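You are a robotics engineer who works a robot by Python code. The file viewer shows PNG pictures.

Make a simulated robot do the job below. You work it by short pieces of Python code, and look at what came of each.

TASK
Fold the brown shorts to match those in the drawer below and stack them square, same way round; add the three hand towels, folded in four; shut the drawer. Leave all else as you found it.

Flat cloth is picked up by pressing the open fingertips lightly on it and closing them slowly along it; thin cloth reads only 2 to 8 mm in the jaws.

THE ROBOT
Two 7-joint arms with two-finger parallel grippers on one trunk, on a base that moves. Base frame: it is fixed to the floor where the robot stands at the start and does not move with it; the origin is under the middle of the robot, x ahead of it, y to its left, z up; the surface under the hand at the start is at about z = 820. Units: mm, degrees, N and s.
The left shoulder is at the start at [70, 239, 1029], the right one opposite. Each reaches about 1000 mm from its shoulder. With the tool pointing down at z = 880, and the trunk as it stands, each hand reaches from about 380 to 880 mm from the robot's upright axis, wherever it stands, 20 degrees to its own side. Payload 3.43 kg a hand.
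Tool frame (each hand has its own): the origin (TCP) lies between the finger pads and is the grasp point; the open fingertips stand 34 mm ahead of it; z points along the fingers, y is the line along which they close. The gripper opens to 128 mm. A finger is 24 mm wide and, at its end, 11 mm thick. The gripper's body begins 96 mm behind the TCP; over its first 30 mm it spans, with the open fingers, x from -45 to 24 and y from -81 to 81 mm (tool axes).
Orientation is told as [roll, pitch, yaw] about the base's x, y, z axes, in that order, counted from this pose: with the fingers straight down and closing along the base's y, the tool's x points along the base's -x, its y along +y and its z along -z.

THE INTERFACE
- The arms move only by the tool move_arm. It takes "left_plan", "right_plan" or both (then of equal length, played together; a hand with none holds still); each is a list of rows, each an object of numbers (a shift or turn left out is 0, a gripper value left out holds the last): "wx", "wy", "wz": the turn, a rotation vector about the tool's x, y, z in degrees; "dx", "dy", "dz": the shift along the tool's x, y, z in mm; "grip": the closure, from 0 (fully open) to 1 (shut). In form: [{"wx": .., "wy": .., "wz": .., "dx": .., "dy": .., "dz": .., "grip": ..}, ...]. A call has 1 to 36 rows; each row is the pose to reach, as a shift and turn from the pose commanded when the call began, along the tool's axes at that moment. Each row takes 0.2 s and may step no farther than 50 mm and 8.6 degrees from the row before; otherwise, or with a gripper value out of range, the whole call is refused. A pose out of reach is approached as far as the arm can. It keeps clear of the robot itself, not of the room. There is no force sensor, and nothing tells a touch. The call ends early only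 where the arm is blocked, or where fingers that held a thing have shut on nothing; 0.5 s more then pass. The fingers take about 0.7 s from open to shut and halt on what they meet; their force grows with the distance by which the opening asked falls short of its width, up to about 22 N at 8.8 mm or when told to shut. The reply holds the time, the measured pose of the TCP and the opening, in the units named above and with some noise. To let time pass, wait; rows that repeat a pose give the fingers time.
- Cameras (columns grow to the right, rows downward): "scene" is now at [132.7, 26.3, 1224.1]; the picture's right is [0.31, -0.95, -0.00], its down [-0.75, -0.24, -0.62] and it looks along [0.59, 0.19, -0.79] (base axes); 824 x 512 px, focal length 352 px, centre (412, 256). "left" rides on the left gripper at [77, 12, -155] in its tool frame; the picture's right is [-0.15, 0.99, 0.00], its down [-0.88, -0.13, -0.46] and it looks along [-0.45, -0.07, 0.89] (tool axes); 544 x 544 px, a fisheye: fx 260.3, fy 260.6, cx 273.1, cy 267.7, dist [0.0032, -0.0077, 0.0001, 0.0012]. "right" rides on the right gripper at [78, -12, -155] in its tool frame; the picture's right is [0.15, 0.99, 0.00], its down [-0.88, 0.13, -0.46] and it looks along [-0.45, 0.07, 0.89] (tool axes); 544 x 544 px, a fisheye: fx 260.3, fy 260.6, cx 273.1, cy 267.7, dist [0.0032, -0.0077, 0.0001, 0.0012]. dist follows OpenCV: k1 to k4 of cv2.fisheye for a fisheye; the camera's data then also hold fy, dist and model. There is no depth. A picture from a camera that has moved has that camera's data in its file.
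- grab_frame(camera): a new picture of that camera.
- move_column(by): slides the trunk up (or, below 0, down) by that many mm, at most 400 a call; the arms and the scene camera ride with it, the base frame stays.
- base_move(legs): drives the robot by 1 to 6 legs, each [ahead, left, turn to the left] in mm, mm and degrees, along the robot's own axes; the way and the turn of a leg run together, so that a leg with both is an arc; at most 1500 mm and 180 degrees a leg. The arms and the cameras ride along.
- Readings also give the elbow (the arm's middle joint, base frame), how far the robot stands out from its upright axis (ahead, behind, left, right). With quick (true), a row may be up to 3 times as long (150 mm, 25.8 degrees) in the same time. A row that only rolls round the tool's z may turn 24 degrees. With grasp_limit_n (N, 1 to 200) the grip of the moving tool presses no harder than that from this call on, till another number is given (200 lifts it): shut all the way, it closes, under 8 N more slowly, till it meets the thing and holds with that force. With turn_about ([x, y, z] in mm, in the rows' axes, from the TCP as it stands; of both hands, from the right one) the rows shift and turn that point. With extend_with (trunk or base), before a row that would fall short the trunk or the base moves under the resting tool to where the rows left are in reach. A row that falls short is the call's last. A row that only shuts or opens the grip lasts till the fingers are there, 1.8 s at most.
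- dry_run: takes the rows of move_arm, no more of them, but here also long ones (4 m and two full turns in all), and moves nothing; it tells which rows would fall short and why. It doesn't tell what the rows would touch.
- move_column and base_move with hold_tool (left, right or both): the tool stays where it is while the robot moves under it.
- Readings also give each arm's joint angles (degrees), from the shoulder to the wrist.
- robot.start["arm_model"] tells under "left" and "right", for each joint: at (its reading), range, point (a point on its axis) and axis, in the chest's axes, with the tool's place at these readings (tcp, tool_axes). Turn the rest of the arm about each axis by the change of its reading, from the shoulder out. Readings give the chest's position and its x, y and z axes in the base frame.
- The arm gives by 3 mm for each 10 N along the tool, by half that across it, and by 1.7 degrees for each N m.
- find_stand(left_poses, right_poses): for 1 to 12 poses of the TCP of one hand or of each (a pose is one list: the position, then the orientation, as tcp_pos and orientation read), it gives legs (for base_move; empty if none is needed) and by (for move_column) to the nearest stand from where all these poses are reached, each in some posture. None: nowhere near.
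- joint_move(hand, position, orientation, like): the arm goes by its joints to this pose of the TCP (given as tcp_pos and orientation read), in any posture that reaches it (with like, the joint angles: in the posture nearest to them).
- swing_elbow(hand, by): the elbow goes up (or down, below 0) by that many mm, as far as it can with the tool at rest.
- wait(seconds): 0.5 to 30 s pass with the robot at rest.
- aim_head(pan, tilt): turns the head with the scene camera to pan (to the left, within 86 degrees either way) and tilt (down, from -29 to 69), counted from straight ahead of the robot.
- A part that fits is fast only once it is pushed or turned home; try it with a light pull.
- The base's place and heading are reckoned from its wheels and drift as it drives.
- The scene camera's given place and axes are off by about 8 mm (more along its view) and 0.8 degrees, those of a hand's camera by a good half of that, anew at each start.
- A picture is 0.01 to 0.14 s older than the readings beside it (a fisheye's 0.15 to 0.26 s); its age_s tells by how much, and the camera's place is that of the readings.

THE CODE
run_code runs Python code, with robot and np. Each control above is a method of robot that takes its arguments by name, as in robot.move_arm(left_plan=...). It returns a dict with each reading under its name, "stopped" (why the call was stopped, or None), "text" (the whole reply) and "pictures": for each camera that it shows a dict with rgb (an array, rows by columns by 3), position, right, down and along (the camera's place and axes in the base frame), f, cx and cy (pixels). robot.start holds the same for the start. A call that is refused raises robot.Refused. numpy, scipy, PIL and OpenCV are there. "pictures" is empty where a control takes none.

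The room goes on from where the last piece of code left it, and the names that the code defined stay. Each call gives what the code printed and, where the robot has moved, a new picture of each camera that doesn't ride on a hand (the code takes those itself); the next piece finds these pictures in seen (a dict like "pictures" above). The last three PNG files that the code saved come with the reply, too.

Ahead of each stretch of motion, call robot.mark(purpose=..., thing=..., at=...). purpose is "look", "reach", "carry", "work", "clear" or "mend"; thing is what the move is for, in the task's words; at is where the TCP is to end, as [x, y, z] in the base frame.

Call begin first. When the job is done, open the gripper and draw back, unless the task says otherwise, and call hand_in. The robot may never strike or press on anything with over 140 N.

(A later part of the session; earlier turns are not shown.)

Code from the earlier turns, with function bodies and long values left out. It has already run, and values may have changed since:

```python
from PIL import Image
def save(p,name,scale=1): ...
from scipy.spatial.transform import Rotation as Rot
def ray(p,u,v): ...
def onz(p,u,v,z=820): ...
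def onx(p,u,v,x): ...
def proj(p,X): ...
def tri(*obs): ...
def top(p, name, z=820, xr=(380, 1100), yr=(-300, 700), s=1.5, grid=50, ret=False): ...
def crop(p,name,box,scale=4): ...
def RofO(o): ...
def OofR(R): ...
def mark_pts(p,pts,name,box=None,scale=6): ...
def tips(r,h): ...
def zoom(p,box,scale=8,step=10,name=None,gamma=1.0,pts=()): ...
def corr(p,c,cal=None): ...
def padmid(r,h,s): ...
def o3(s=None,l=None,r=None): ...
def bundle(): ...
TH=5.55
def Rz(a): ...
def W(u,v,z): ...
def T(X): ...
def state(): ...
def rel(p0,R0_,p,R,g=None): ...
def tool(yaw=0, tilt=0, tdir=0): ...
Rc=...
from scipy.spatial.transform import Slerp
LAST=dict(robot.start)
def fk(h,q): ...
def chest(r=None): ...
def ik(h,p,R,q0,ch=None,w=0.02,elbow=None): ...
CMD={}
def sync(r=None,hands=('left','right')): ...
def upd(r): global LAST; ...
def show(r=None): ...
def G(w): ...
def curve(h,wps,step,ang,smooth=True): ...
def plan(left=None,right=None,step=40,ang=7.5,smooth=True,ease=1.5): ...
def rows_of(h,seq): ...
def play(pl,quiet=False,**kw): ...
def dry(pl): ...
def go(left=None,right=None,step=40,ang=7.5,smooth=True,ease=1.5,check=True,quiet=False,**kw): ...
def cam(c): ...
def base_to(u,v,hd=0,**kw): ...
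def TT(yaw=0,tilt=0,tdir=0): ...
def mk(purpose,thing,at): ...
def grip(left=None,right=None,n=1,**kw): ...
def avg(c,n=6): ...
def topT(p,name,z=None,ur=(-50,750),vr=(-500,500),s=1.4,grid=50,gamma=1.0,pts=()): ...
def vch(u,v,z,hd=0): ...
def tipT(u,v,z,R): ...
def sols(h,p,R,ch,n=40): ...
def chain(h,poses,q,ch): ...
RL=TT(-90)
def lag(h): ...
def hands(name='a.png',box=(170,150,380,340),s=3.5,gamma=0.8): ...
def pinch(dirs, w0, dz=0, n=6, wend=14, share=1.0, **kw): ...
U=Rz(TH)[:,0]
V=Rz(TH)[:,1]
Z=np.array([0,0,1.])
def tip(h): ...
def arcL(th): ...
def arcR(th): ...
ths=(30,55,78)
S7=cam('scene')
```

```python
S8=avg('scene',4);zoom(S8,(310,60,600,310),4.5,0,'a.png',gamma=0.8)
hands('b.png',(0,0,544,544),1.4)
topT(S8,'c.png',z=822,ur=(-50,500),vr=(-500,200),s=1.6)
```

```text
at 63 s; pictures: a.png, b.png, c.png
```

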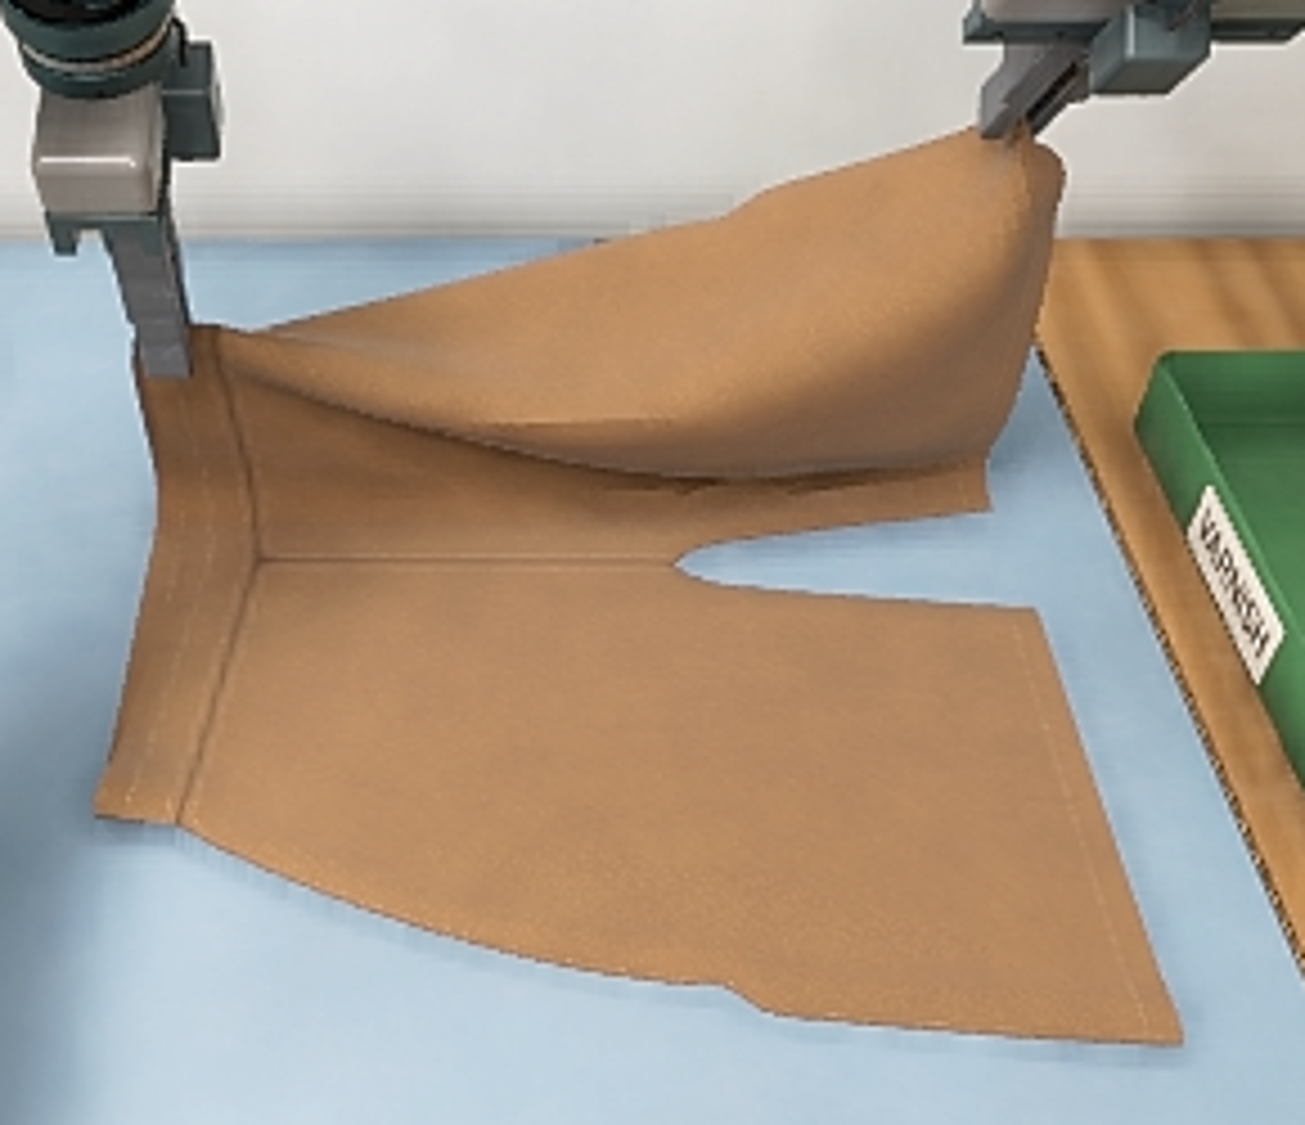

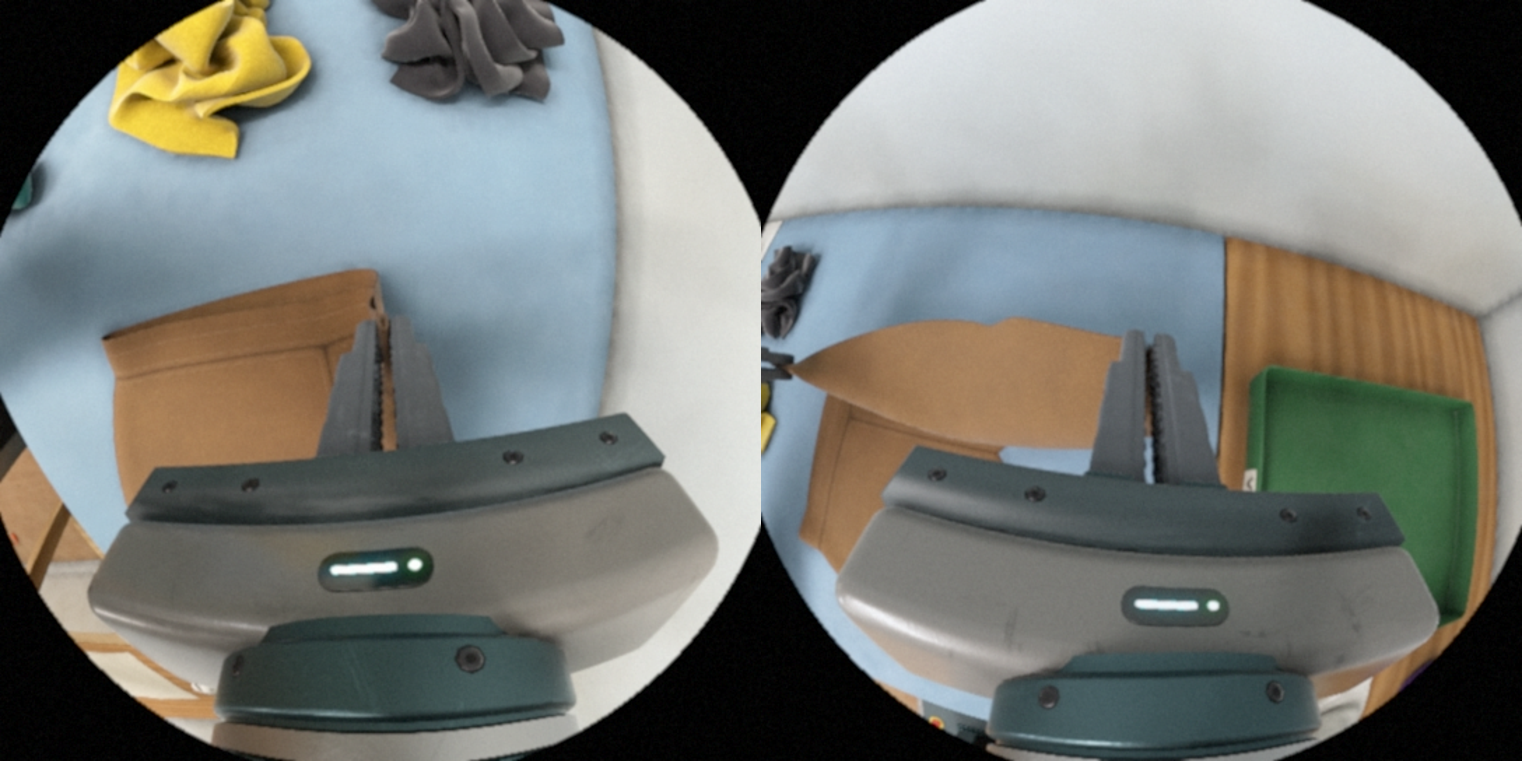

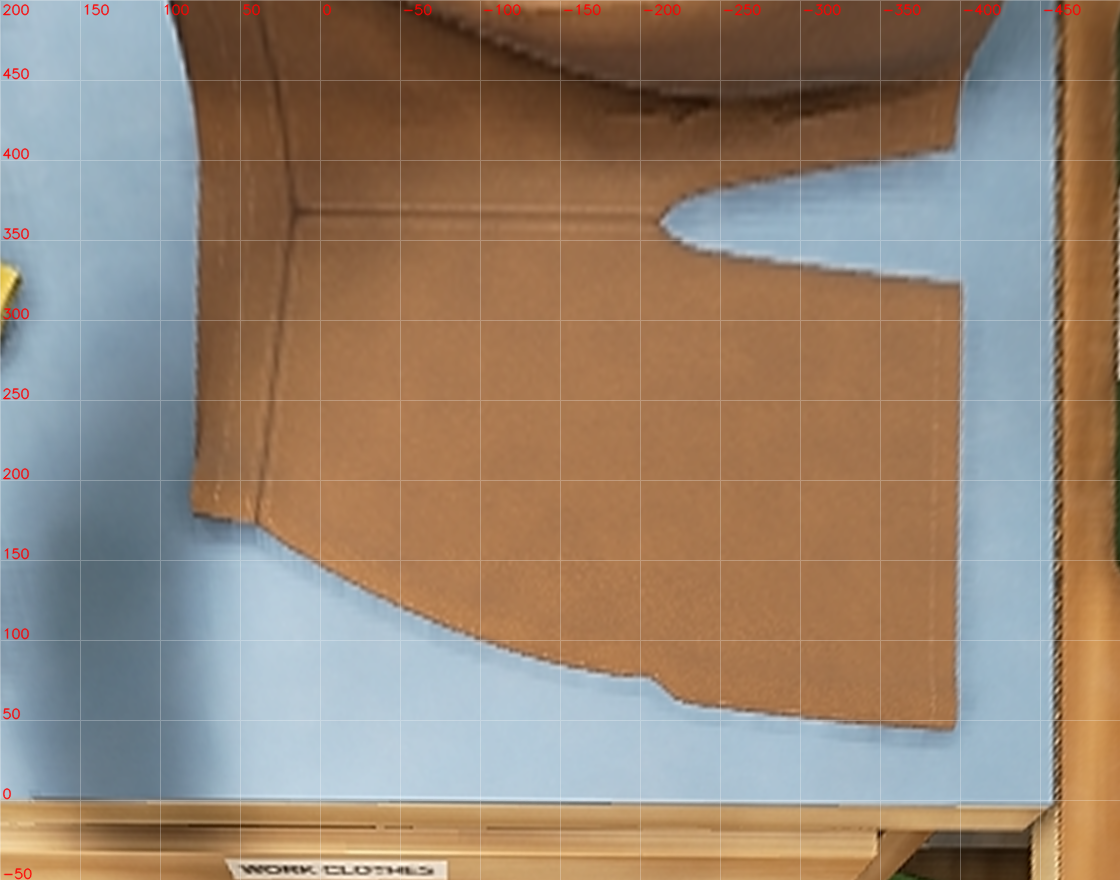

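```python
def Rcl(al,ph,lean=30):
    a,f,l=np.radians([al,ph,lean]);e1=np.array([np.cos(a),0,np.sin(a)]);n=np.array([-np.sin(a),0,np.cos(a)])
    d=-n*np.cos(f)+np.array([0,1,0])*np.sin(f);z=np.sin(l)*e1+np.cos(l)*d;x=np.cos(l)*e1-np.sin(l)*d
    return Rz(TH)@np.stack([x,np.cross(z,x),z],1)
Rnow=CMD['right'][1];Rend=Rcl(175,145)
print(np.degrees(Rot.from_matrix(Rcl(15,0).T@Rnow).magnitude()),np.degrees(Rot.from_matrix(Rend.T@Rnow).magnitude()))
sl=Slerp([0,1],Rot.from_matrix(np.array([Rnow,Rend])))
def Rtw(f):
    R=sl(f).as_matrix();ex=Rot.from_rotvec(U*np.radians(20*np.sin(np.pi*f))).as_matrix();return ex@R
for f in(0,.25,.5,.75,1): R=Rz(-TH)@Rtw(f);print(f,'z',(R[:,2]*100).round(),'e1',(100*(R@[.866,0,.5])).round())
def aL(th):
    R=TT(-90,15+25*(th-78)/102,0);a=np.radians(th);return (tipT(367+140*np.cos(a),56,826+128*np.sin(a),R),R)
def aR(th,f):
    R=Rtw(f);a=np.radians(th);return (tipT(360+292*np.cos(a),-350,830+265*np.sin(a),R),R)
seq=((92,.25),(106,.5),(120,.75),(138,1))
pl=plan(left=[aL(t) for t,f in seq],right=[aR(t,f) for t,f in seq],step=30);print(len(pl['left']),dry(pl))
q=LAST['right_joint angles']
for t,f in seq+((160,1),(180,1)):
    q,e,el=ik('right',*aR(t,f),q);print(t,q.round(),round(e),T(el).round())
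```

```text
0.17352406350294808 174.06332526802714
0 z [ 71.   0. -71.] e1 [97. -0. 26.]
0.25 z [ 67.  61. -43.] e1 [64. 51. 57.]
0.5 z [ 30.  94. -18.] e1 [-4. 68. 73.]
0.75 z [-20.  93. -31.] e1 [-71.  54.  46.]
1 z [-56.  50. -66.] e1 [-100.    0.    9.]
26 True
92 [ 85.  55. -77.  89. -78.  35. -13.] 0 [-130. -665. 1161.]
106 [ 62.  50. -45.  73. -44.  65. -84.] 0 [-130. -643. 1058.]
120 [  71.   39.  -47.   51.  -47.  103. -123.] 0 [ -65. -584. 1086.]
138 [  91.   36.  -91.   55.  -45.  112. -161.] 0 [ -35. -560. 1185.]
160 [  84.   45.  -92.   72.  -47.  100. -159.] 0 [ -74. -610. 1144.]
180 [  77.   45.  -94.   72.  -50.   94. -165.] 0 [ -81. -609. 1102.]
at 63 s; pictures: scene
```

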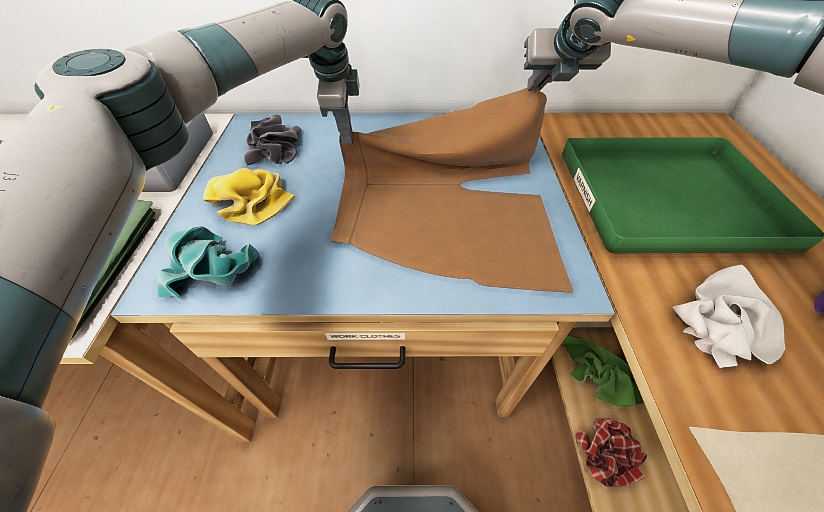

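```python
mk('work','brown shorts',aR(138,1)[0])
play(pl)
S9=avg('scene',3);zoom(S9,(300,90,640,340),4,0,'a.png',gamma=0.8)
hands('b.png',(0,0,544,544),1.4)
```

```text
left T [245.7  56.3 941.3] o [ 29.7   0.2 -90. ] w 6.2 q [ 92.  34. -98. 103.  61. -74. -14.] elbowT [ -22.  359. 1192.]
right T [ 161.3 -365.7 1030.1] o [40.7 29.  19.1] w 4.7 q [  87.   37.  -81.   57.  -51.  115. -157.] elbowT [ -40. -561. 1167.]
t 69.8 baseT [-467.8  -87.7] -0.1 chest z 1181.4 stopped None
at 70 s; pictures: scene, a.png, b.png
```

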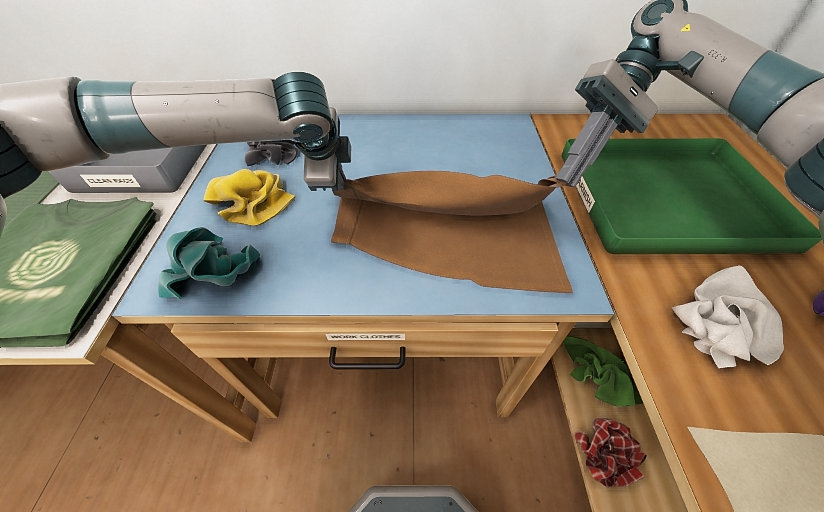

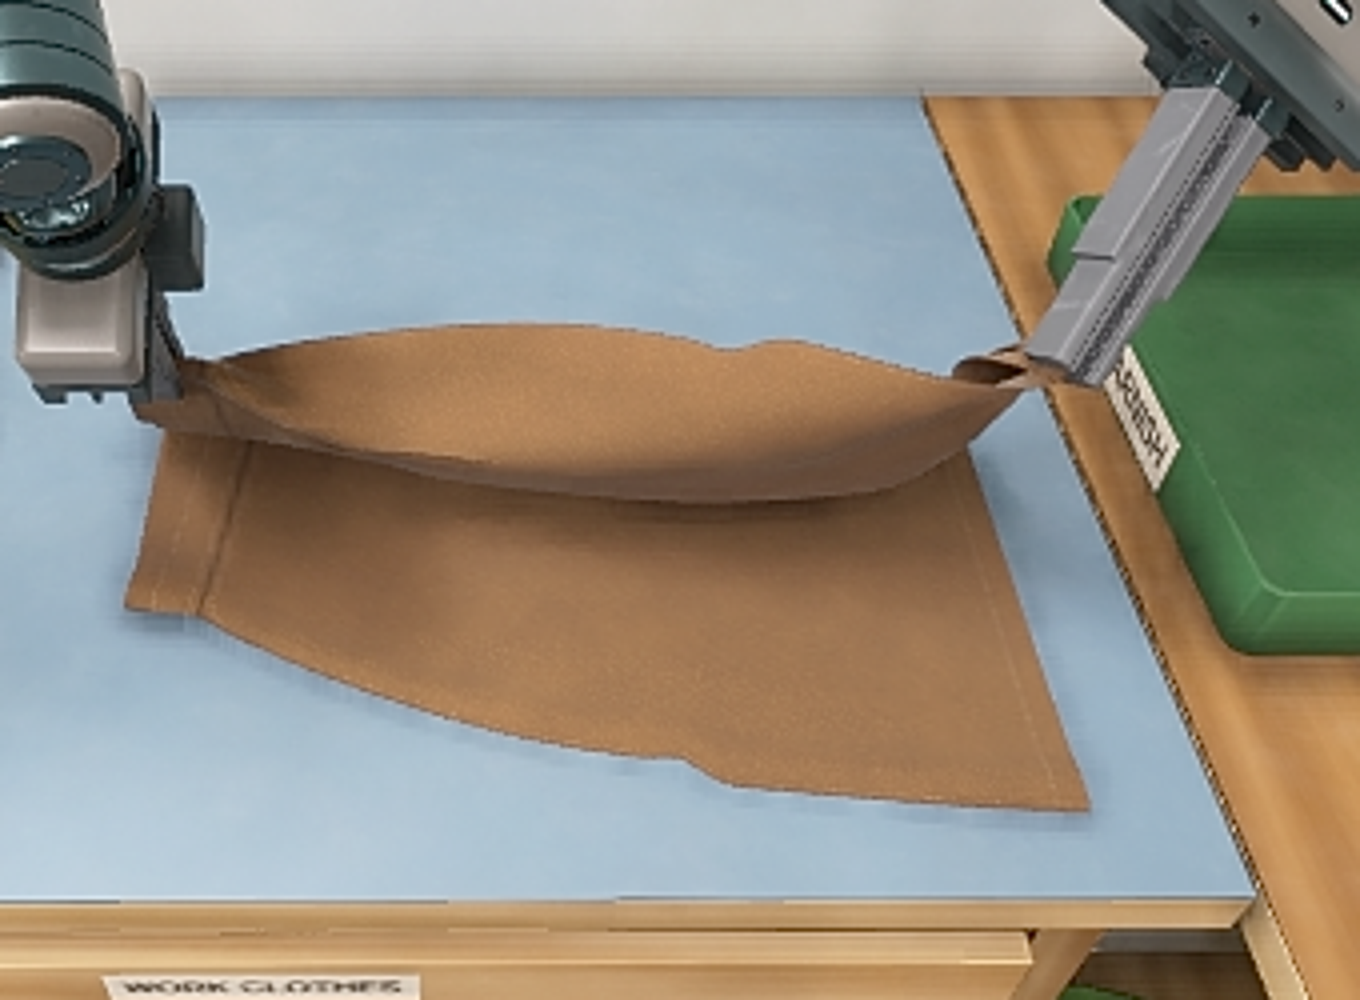

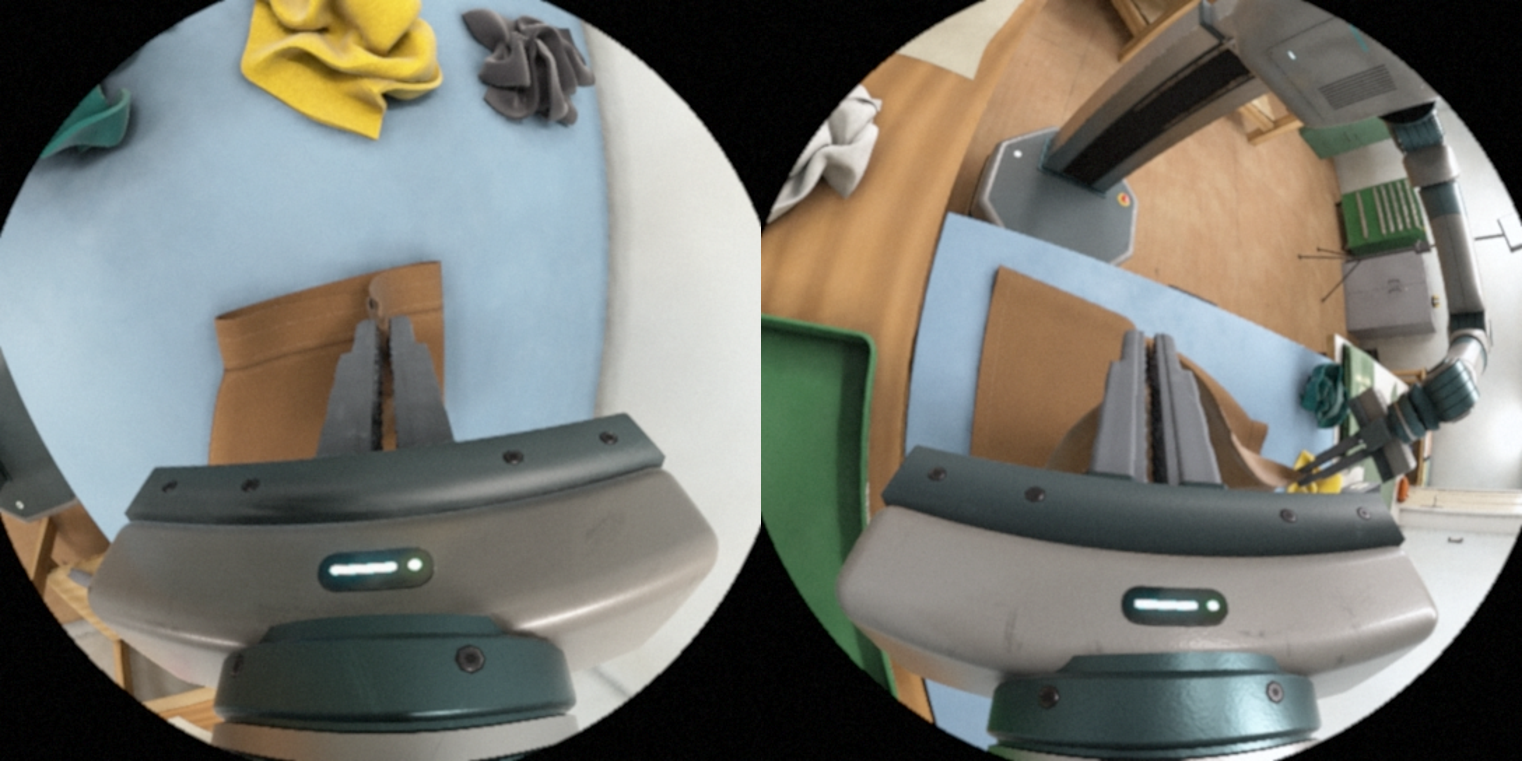

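```python
Rl=TT(-90,45,0)
mk('work','brown shorts',tipT(55,-352,850,Rend))
go(left=[aL(158),(tipT(222,58,845,Rl),Rl)],right=[aR(158,1),(tipT(58,-352,852,Rend),Rend)],step=25)
S9=avg('scene',3);zoom(S9,(300,90,640,340),4,0,'a.png',gamma=0.8)
hands('b.png',(0,0,544,544),1.4)
```

```text
left T [196.7  58.1 869.7] o [ 45.1   0.1 -90.1] w 6.2 q [  83.   37. -104.  118.   29.  -77.    6.] elbowT [ -37.  379. 1126.]
right T [  76.6 -368.5  874.3] o [40.7 29.  19.1] w 4.7 q [  73.   47.  -83.   77.  -55.   98. -159.] elbowT [-100. -621. 1089.]
t 73.1 baseT [-467.8  -87.7] -0.1 chest z 1179.0 stopped None
at 73 s; pictures: scene, a.png, b.png
```

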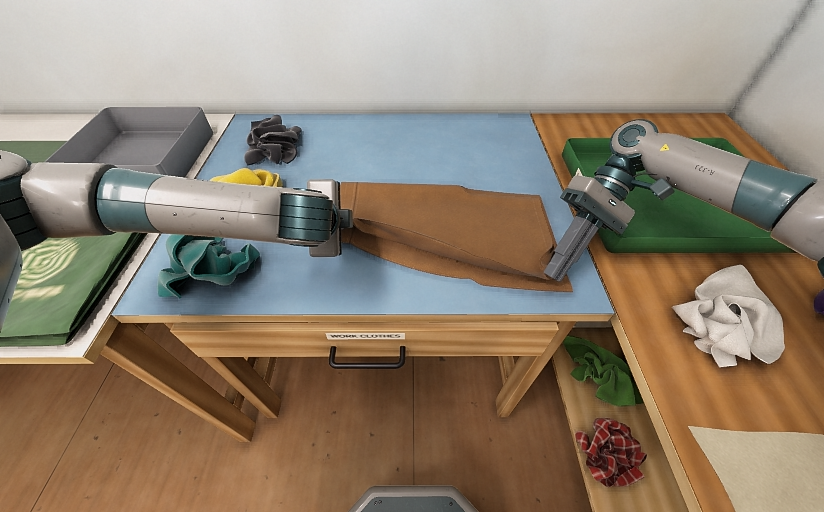

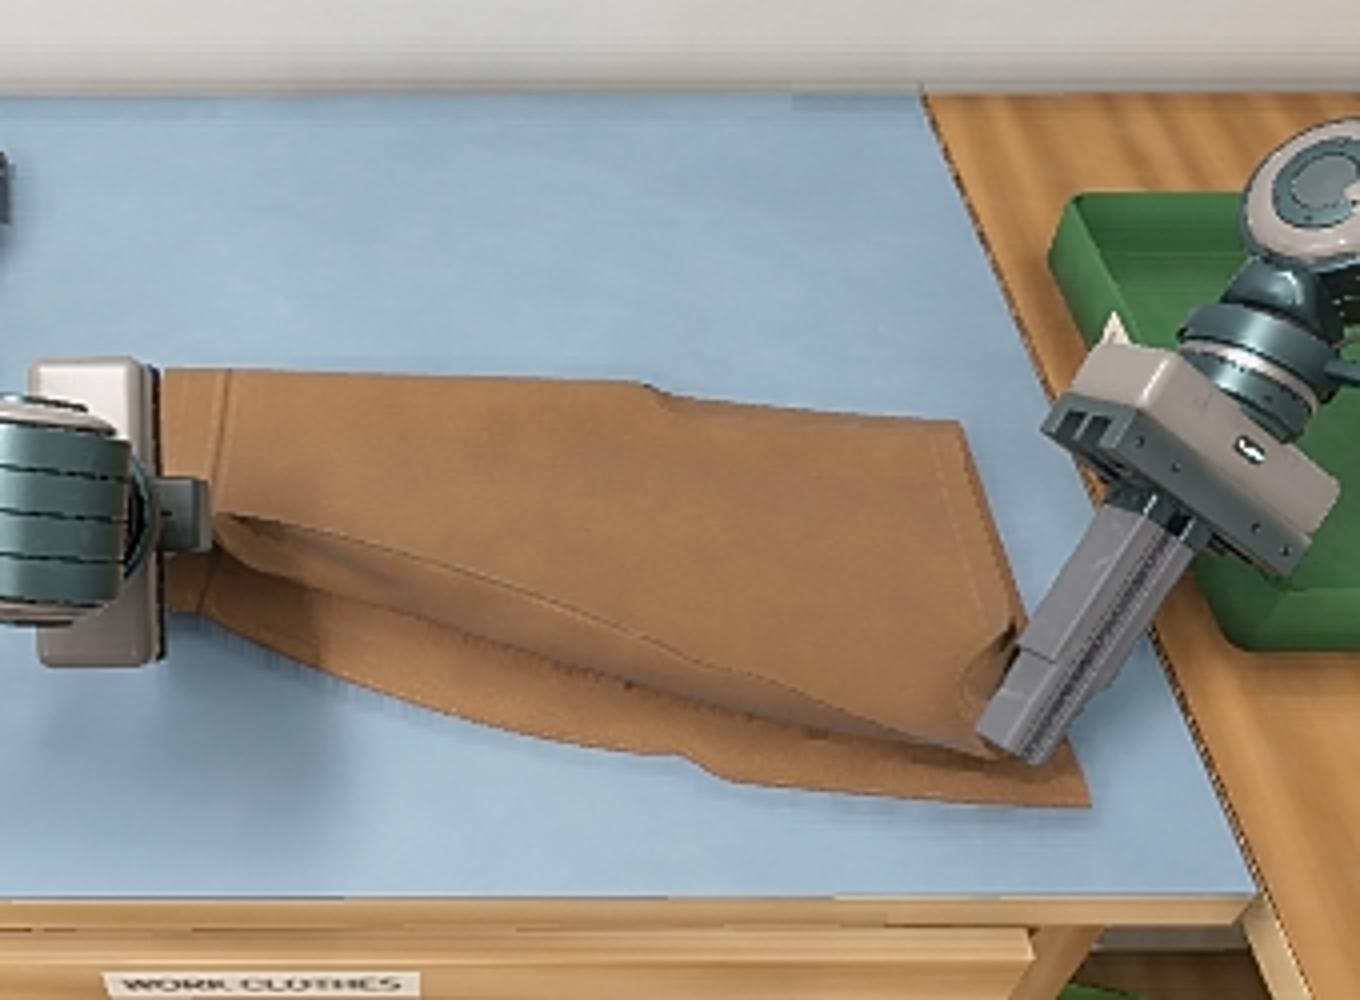

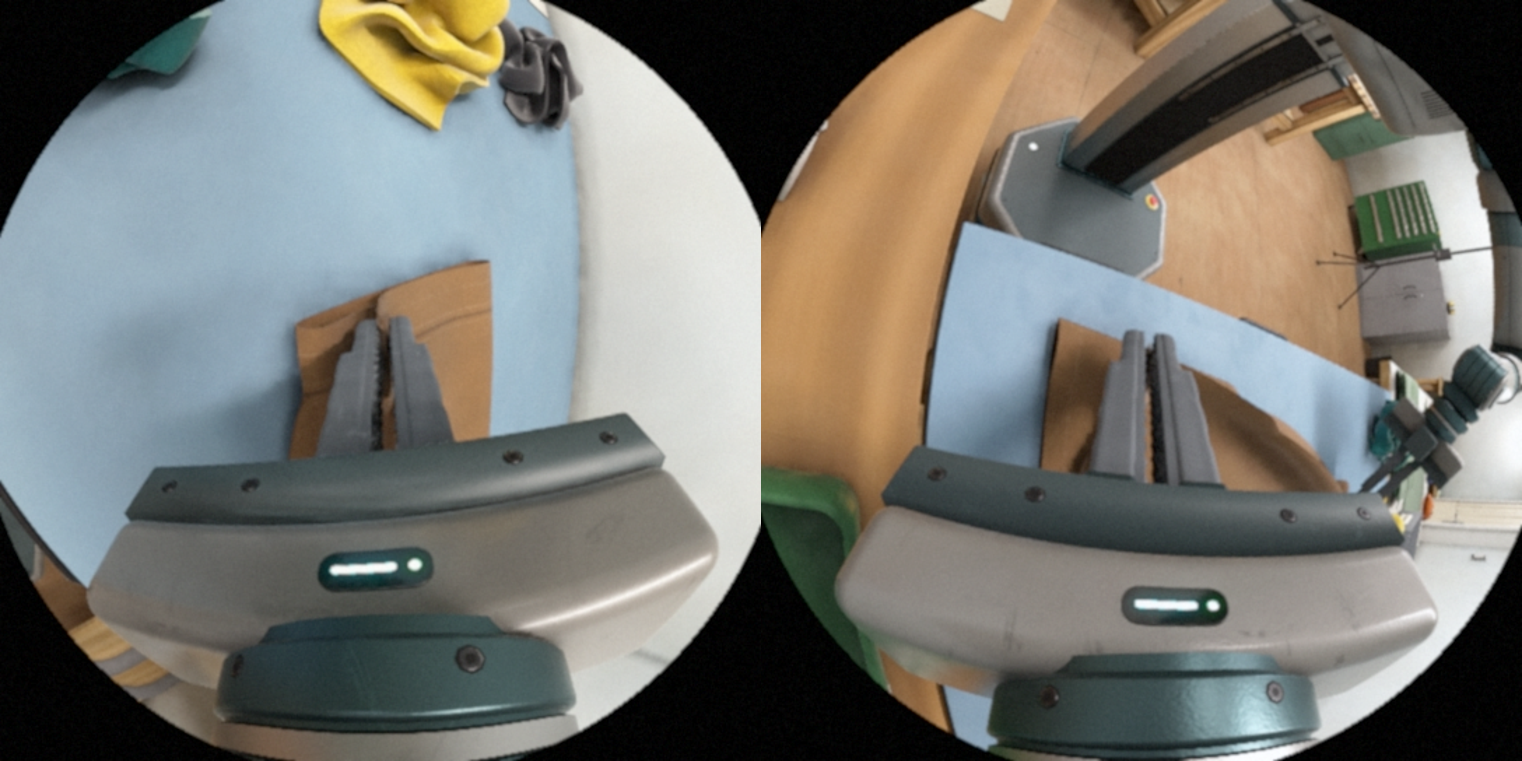

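```python
mk('clear','brown shorts',tipT(150,70,915,Rl))
go(left=[(tipT(214,58,851,Rl),Rl,G(40)),(tipT(185,58,862,Rl),Rl,G(44)),(tipT(150,100,915,Rl),TT(-90,30,0),G(56))],step=20)
S9=avg('scene',3);zoom(S9,(300,90,640,340),4,0,'a.png',gamma=0.8)
hands('b.png',(0,0,544,544),1.4)
```

```text
left T [125.2 100.9 939.4] o [ 30.2  -0.1 -90.2] w 54.3 q [ 92.  45. -99. 128.  56. -80.  -2.] elbowT [ -71.  430. 1189.]
right T [  76.7 -368.4  874.4] o [40.7 29.  19.1] w 4.7 q [  73.   47.  -83.   77.  -55.   98. -159.] elbowT [-100. -620. 1089.]
t 75.5 baseT [-467.8  -87.7] -0.1 chest z 1179.6 stopped None
at 76 s; pictures: scene, a.png, b.png
```

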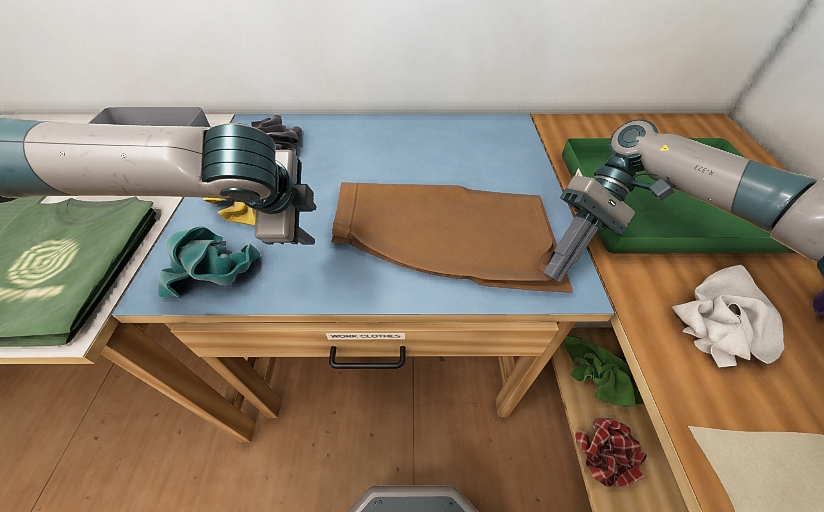

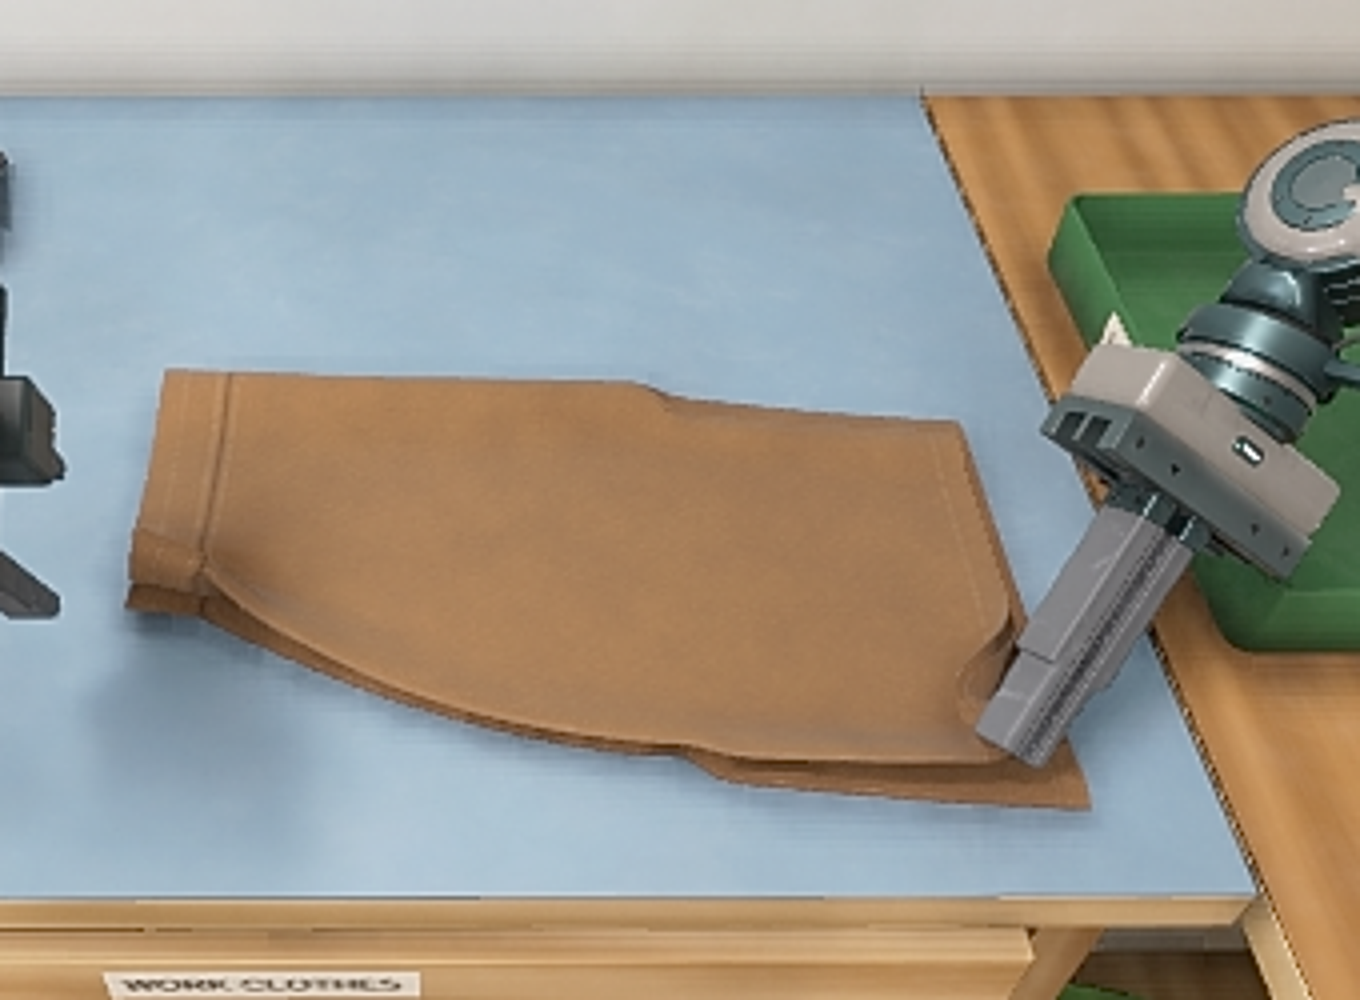

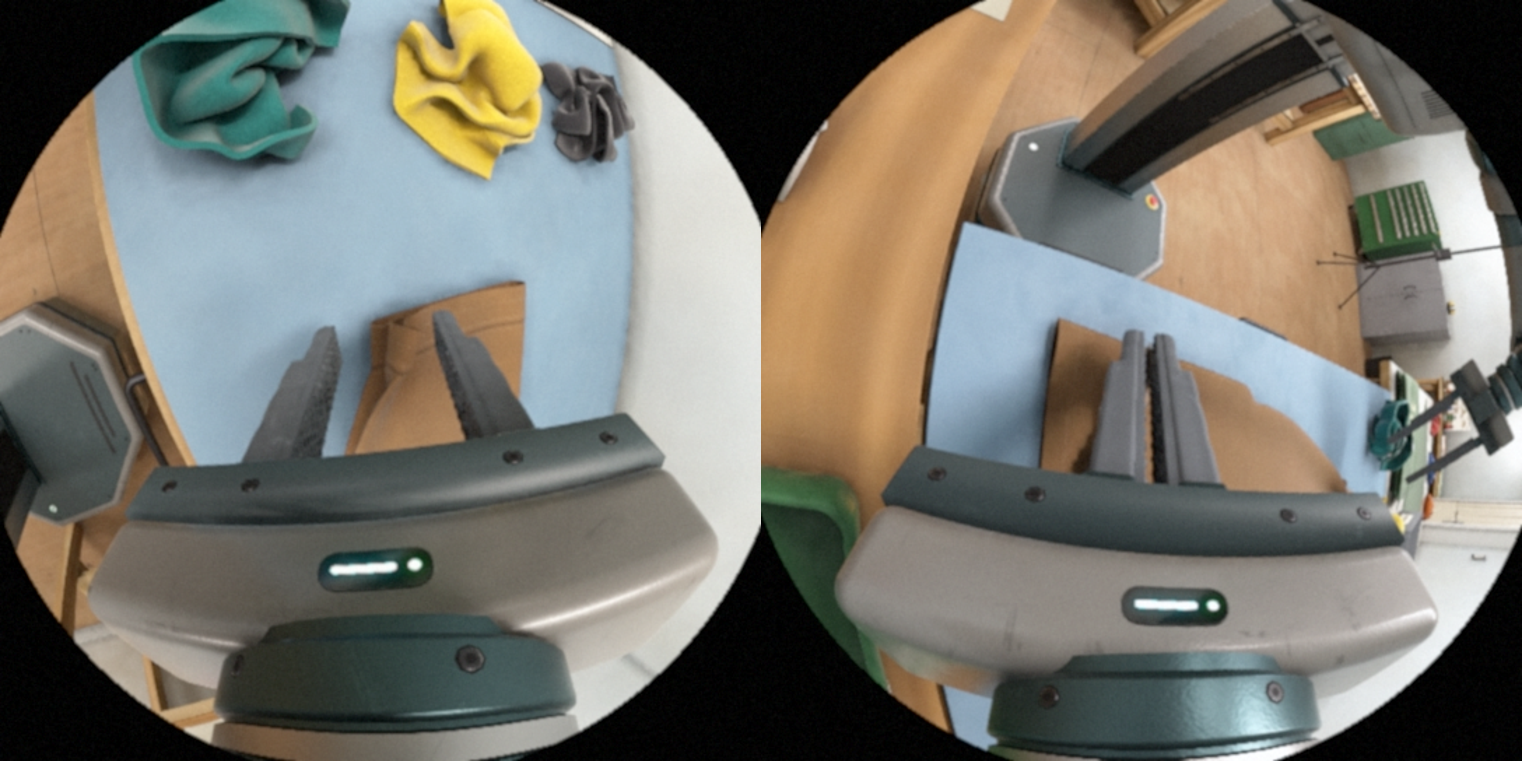

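```python
mk('clear','brown shorts',W(200,-330,1000))
go(right=[(tipT(52,-358,849,Rend),Rend,1.0),(tipT(50,-368,856,Rend),Rend,G(36)),(tipT(55,-405,890,Rend),Rend,G(50)),(W(110,-420,985),TT(-45,15,120),G(56))],step=25)
S10=avg('scene',4);topT(S10,'a.png',z=826,ur=(-50,500),vr=(-550,200),s=1.8)
Lc=avg('left',3);zoom(Lc,(220,170,420,340),5,10,'b.png',gamma=0.8);zoom(S10,(320,170,400,260),10,5,'c.png',gamma=0.8)
```

```text
left T [125.3 100.7 939.4] o [ 30.1  -0.1 -90.2] w 54.3 q [ 93.  45. -99. 128.  56. -80.  -3.] elbowT [ -71.  430. 1189.]
right T [ 109.3 -419.4  984.6] o [  4.   14.5 -44.6] w 56.4 q [ 93.  56. -89.  98. -73.  90. -93.] elbowT [-139. -669. 1194.]
t 78.7 baseT [-467.8  -87.7] -0.1 chest z 1178.6 stopped None
at 79 s; pictures: scene, a.png, b.png, c.png
```

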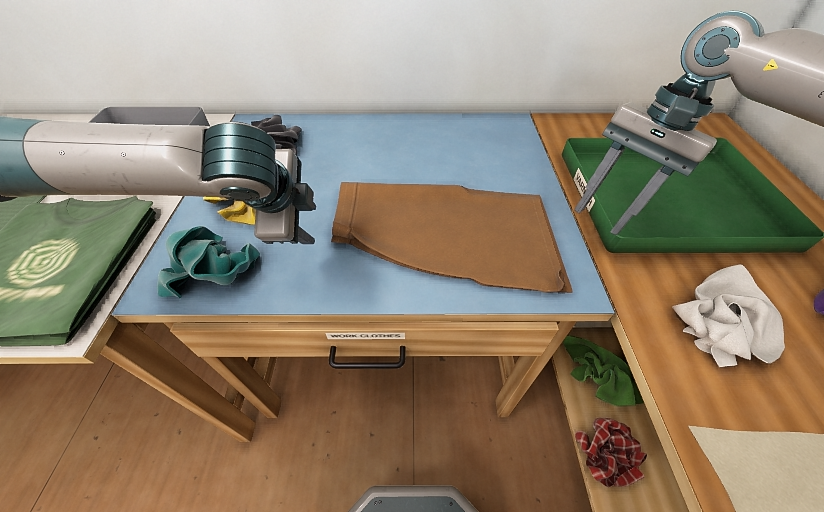

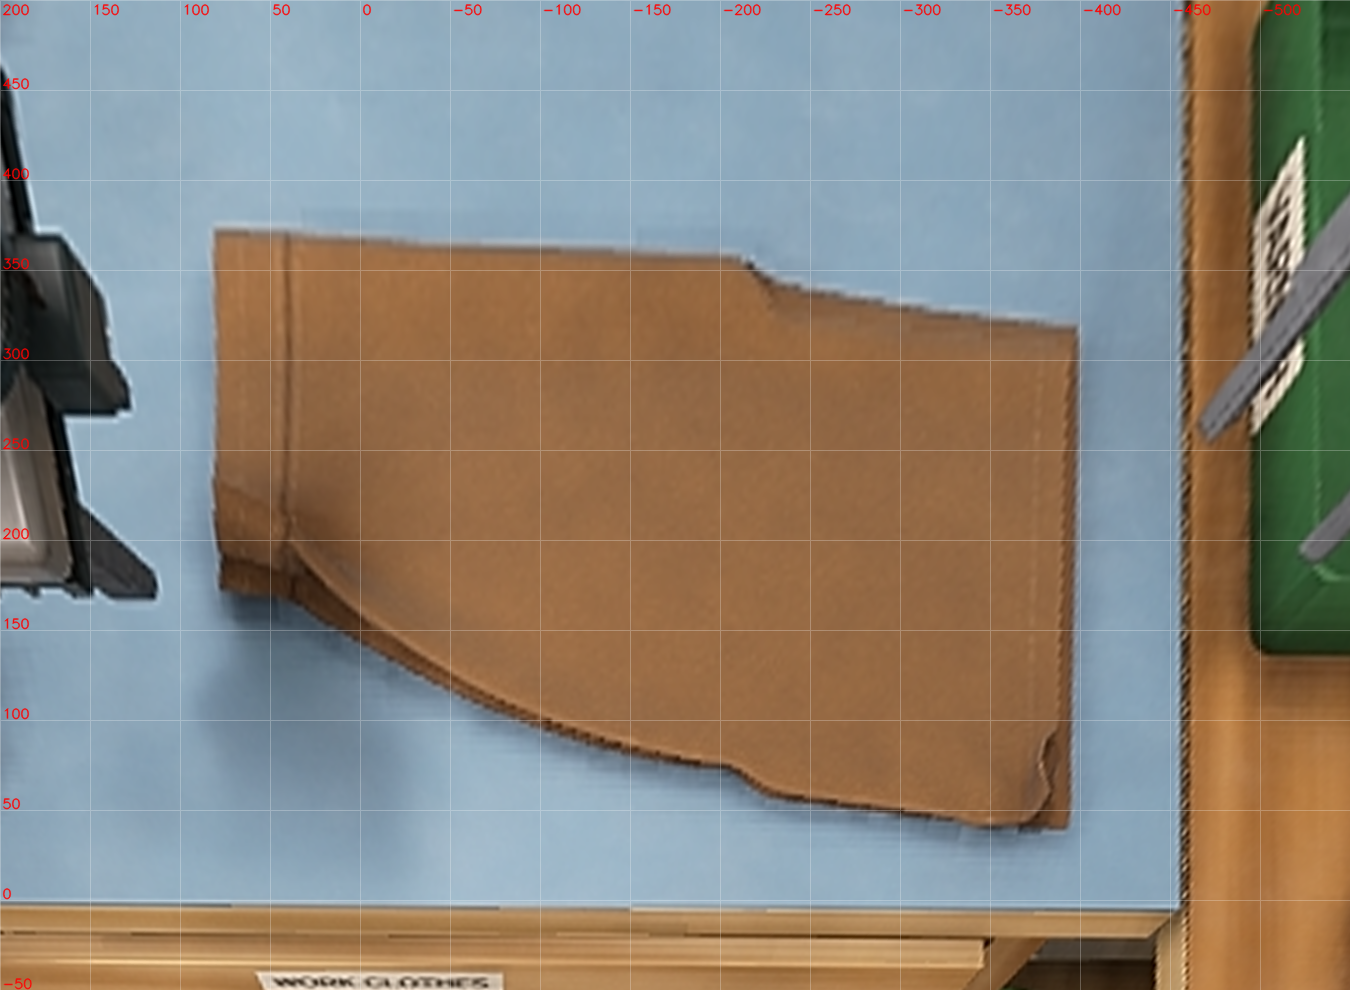

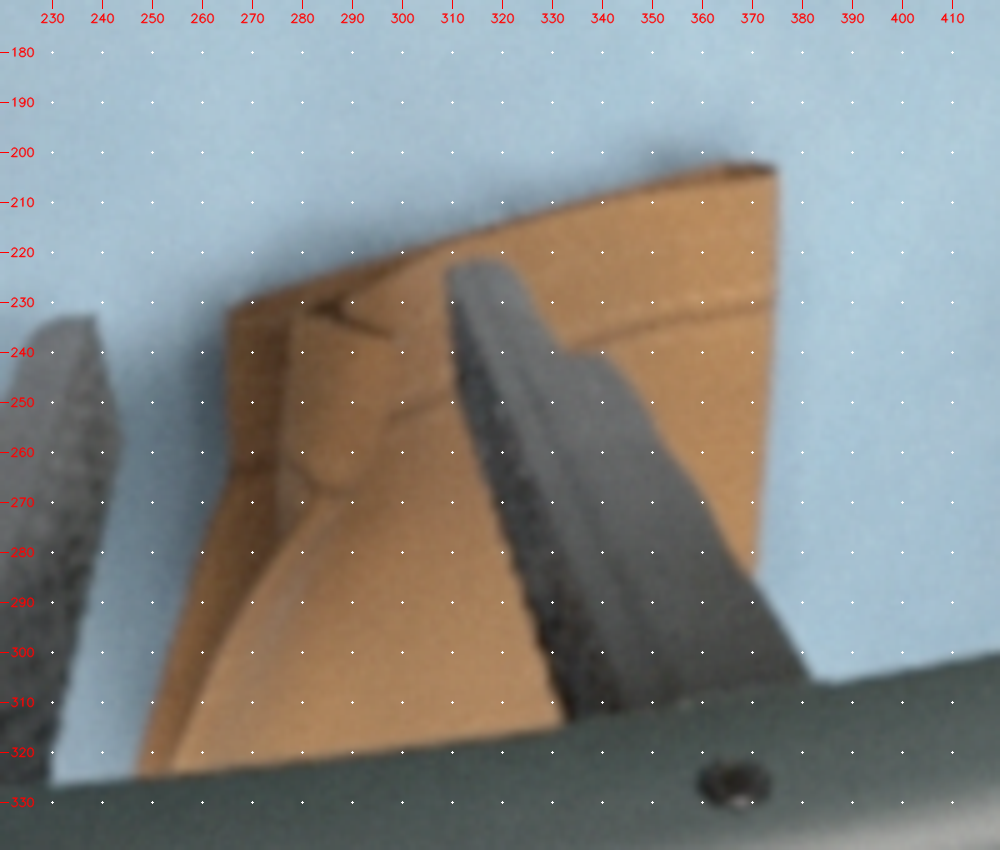

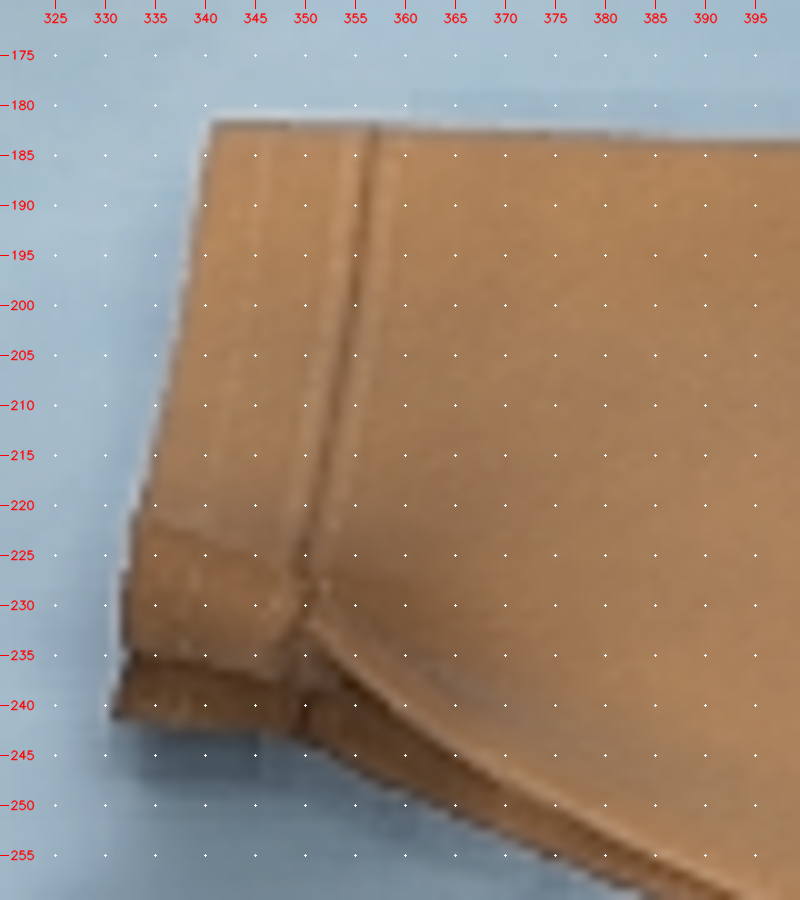

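```python
def rot(ax,a): return Rot.from_rotvec(np.asarray(ax,float)*np.radians(a)).as_matrix()
# small roll so that the outer finger (at +v) stands lower than the one on the cloth
RA=rot(U,-4)@TT(-180,0,0);RB=rot(U,-4)@TT(0,18,0)
print('outer finger dz',(RA[:,1]*np.sign(RA[:,1]@V))[2]*48)
mk('reach','brown shorts',tipT(346,60,822,RA))
go(left=[(W(170,90,945),TT(-45,24,0),G(50)),(tipT(218,60,862,RB),RB,G(48))],right=[(W(280,-130,965),TT(-120,5,100),G(50)),(tipT(346,60,860,RA),RA,G(48))],step=42)
Lc=avg('left',3);Rc=avg('right',3)
gp=[W(372,80,826),W(173,78,826),W(346,80,826),W(218,80,826)]
Image.fromarray(np.hstack([zoom(Lc,(170,130,400,340),3.3,20,pts=gp,gamma=.8),zoom(Rc,(170,130,400,340),3.3,20,pts=gp,gamma=.8)])).save('a.png')
```

```text
outer finger dz -3.3483107397180145
DRY: right hand would fall short: row 16, 17, 18, 19, 20 (row 16: the arm is stretched; short by 27.0 mm and 7.0 degrees; no clear posture reaches the last pose from here; it does with the base 141.0 mm ahead and 141.0 to the left; with extend_with the robot looks for a place from which the rows are in reach)
Traceback (most recent call last):
  File "code37", line 7, in <module>
    go(left=[(W(170,90,945),TT(-45,24,0),G(50)),(tipT(218,60,862,RB),RB,G(48))],right=[(W(280,-130,965),TT(-120,5,100),G(50)),(tipT(346,60,860,RA),RA,G(48))],step=42)
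    ~~^^^^^^^^^^^^^^^^^^^^^^^^^^^^^^^^^^^^^^^^^^^^^^^^^^^^^^^^^^^^^^^^^^^^^^^^^^^^^^^^^^^^^^^^^^^^^^^^^^^^^^^^^^^^^^^^^^^^^^^^^^^^^^^^^^^^^^^^^^^^^^^^^^^^^^^^^^^^^^^^
  File "code10", line 84, in go
    if check and not dry(pl): raise RuntimeError('out of reach')
                              ^^^^^^^^^^^^^^^^^^^^^^^^^^^^^^^^^^
RuntimeError: out of reach
at 79 s; pictures: scene
```

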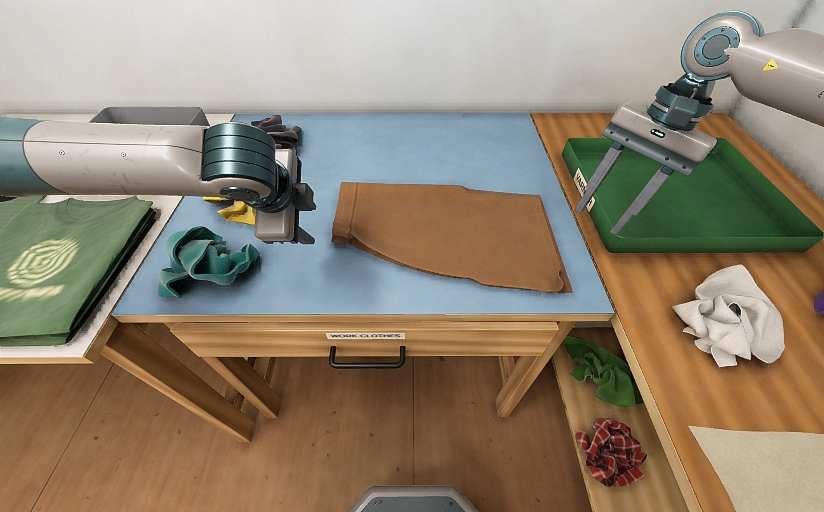

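```python
RA=rot(U,-4)@TT(-180,14,0)
mk('reach','brown shorts',tipT(268,60,822,RA))
go(left=[(W(90,230,980),TT(-60,20,0),G(56)),(W(70,330,1010),TT(-45,15,0),G(56))],right=[(W(200,-150,965),TT(-120,10,60),G(50)),(tipT(268,60,858,RA),RA,G(48))],step=42)
Rc=avg('right',3)
gp=[W(372,80,826),W(173,78,826),W(268,80,826)]
zoom(Rc,(130,80,430,350),4,20,'a.png',pts=gp,gamma=.8)
```

```text
left T [  68.5  330.1 1009.5] o [ 10.8 -10.5 -46.1] w 54.3 q [ 99.  74. -90. 121.  85. -86.   2.] elbowT [-247.  552. 1203.]
right T [259.1  63.5 891.1] o [   4.2   14.  -179.2] w 47.3 q [  90.  -14. -102.   49.  -97.   78.   64.] elbowT [   9. -199. 1173.]
t 84.1 baseT [-467.8  -87.7] -0.1 chest z 1179.9 stopped None
at 84 s; pictures: scene, a.png
```

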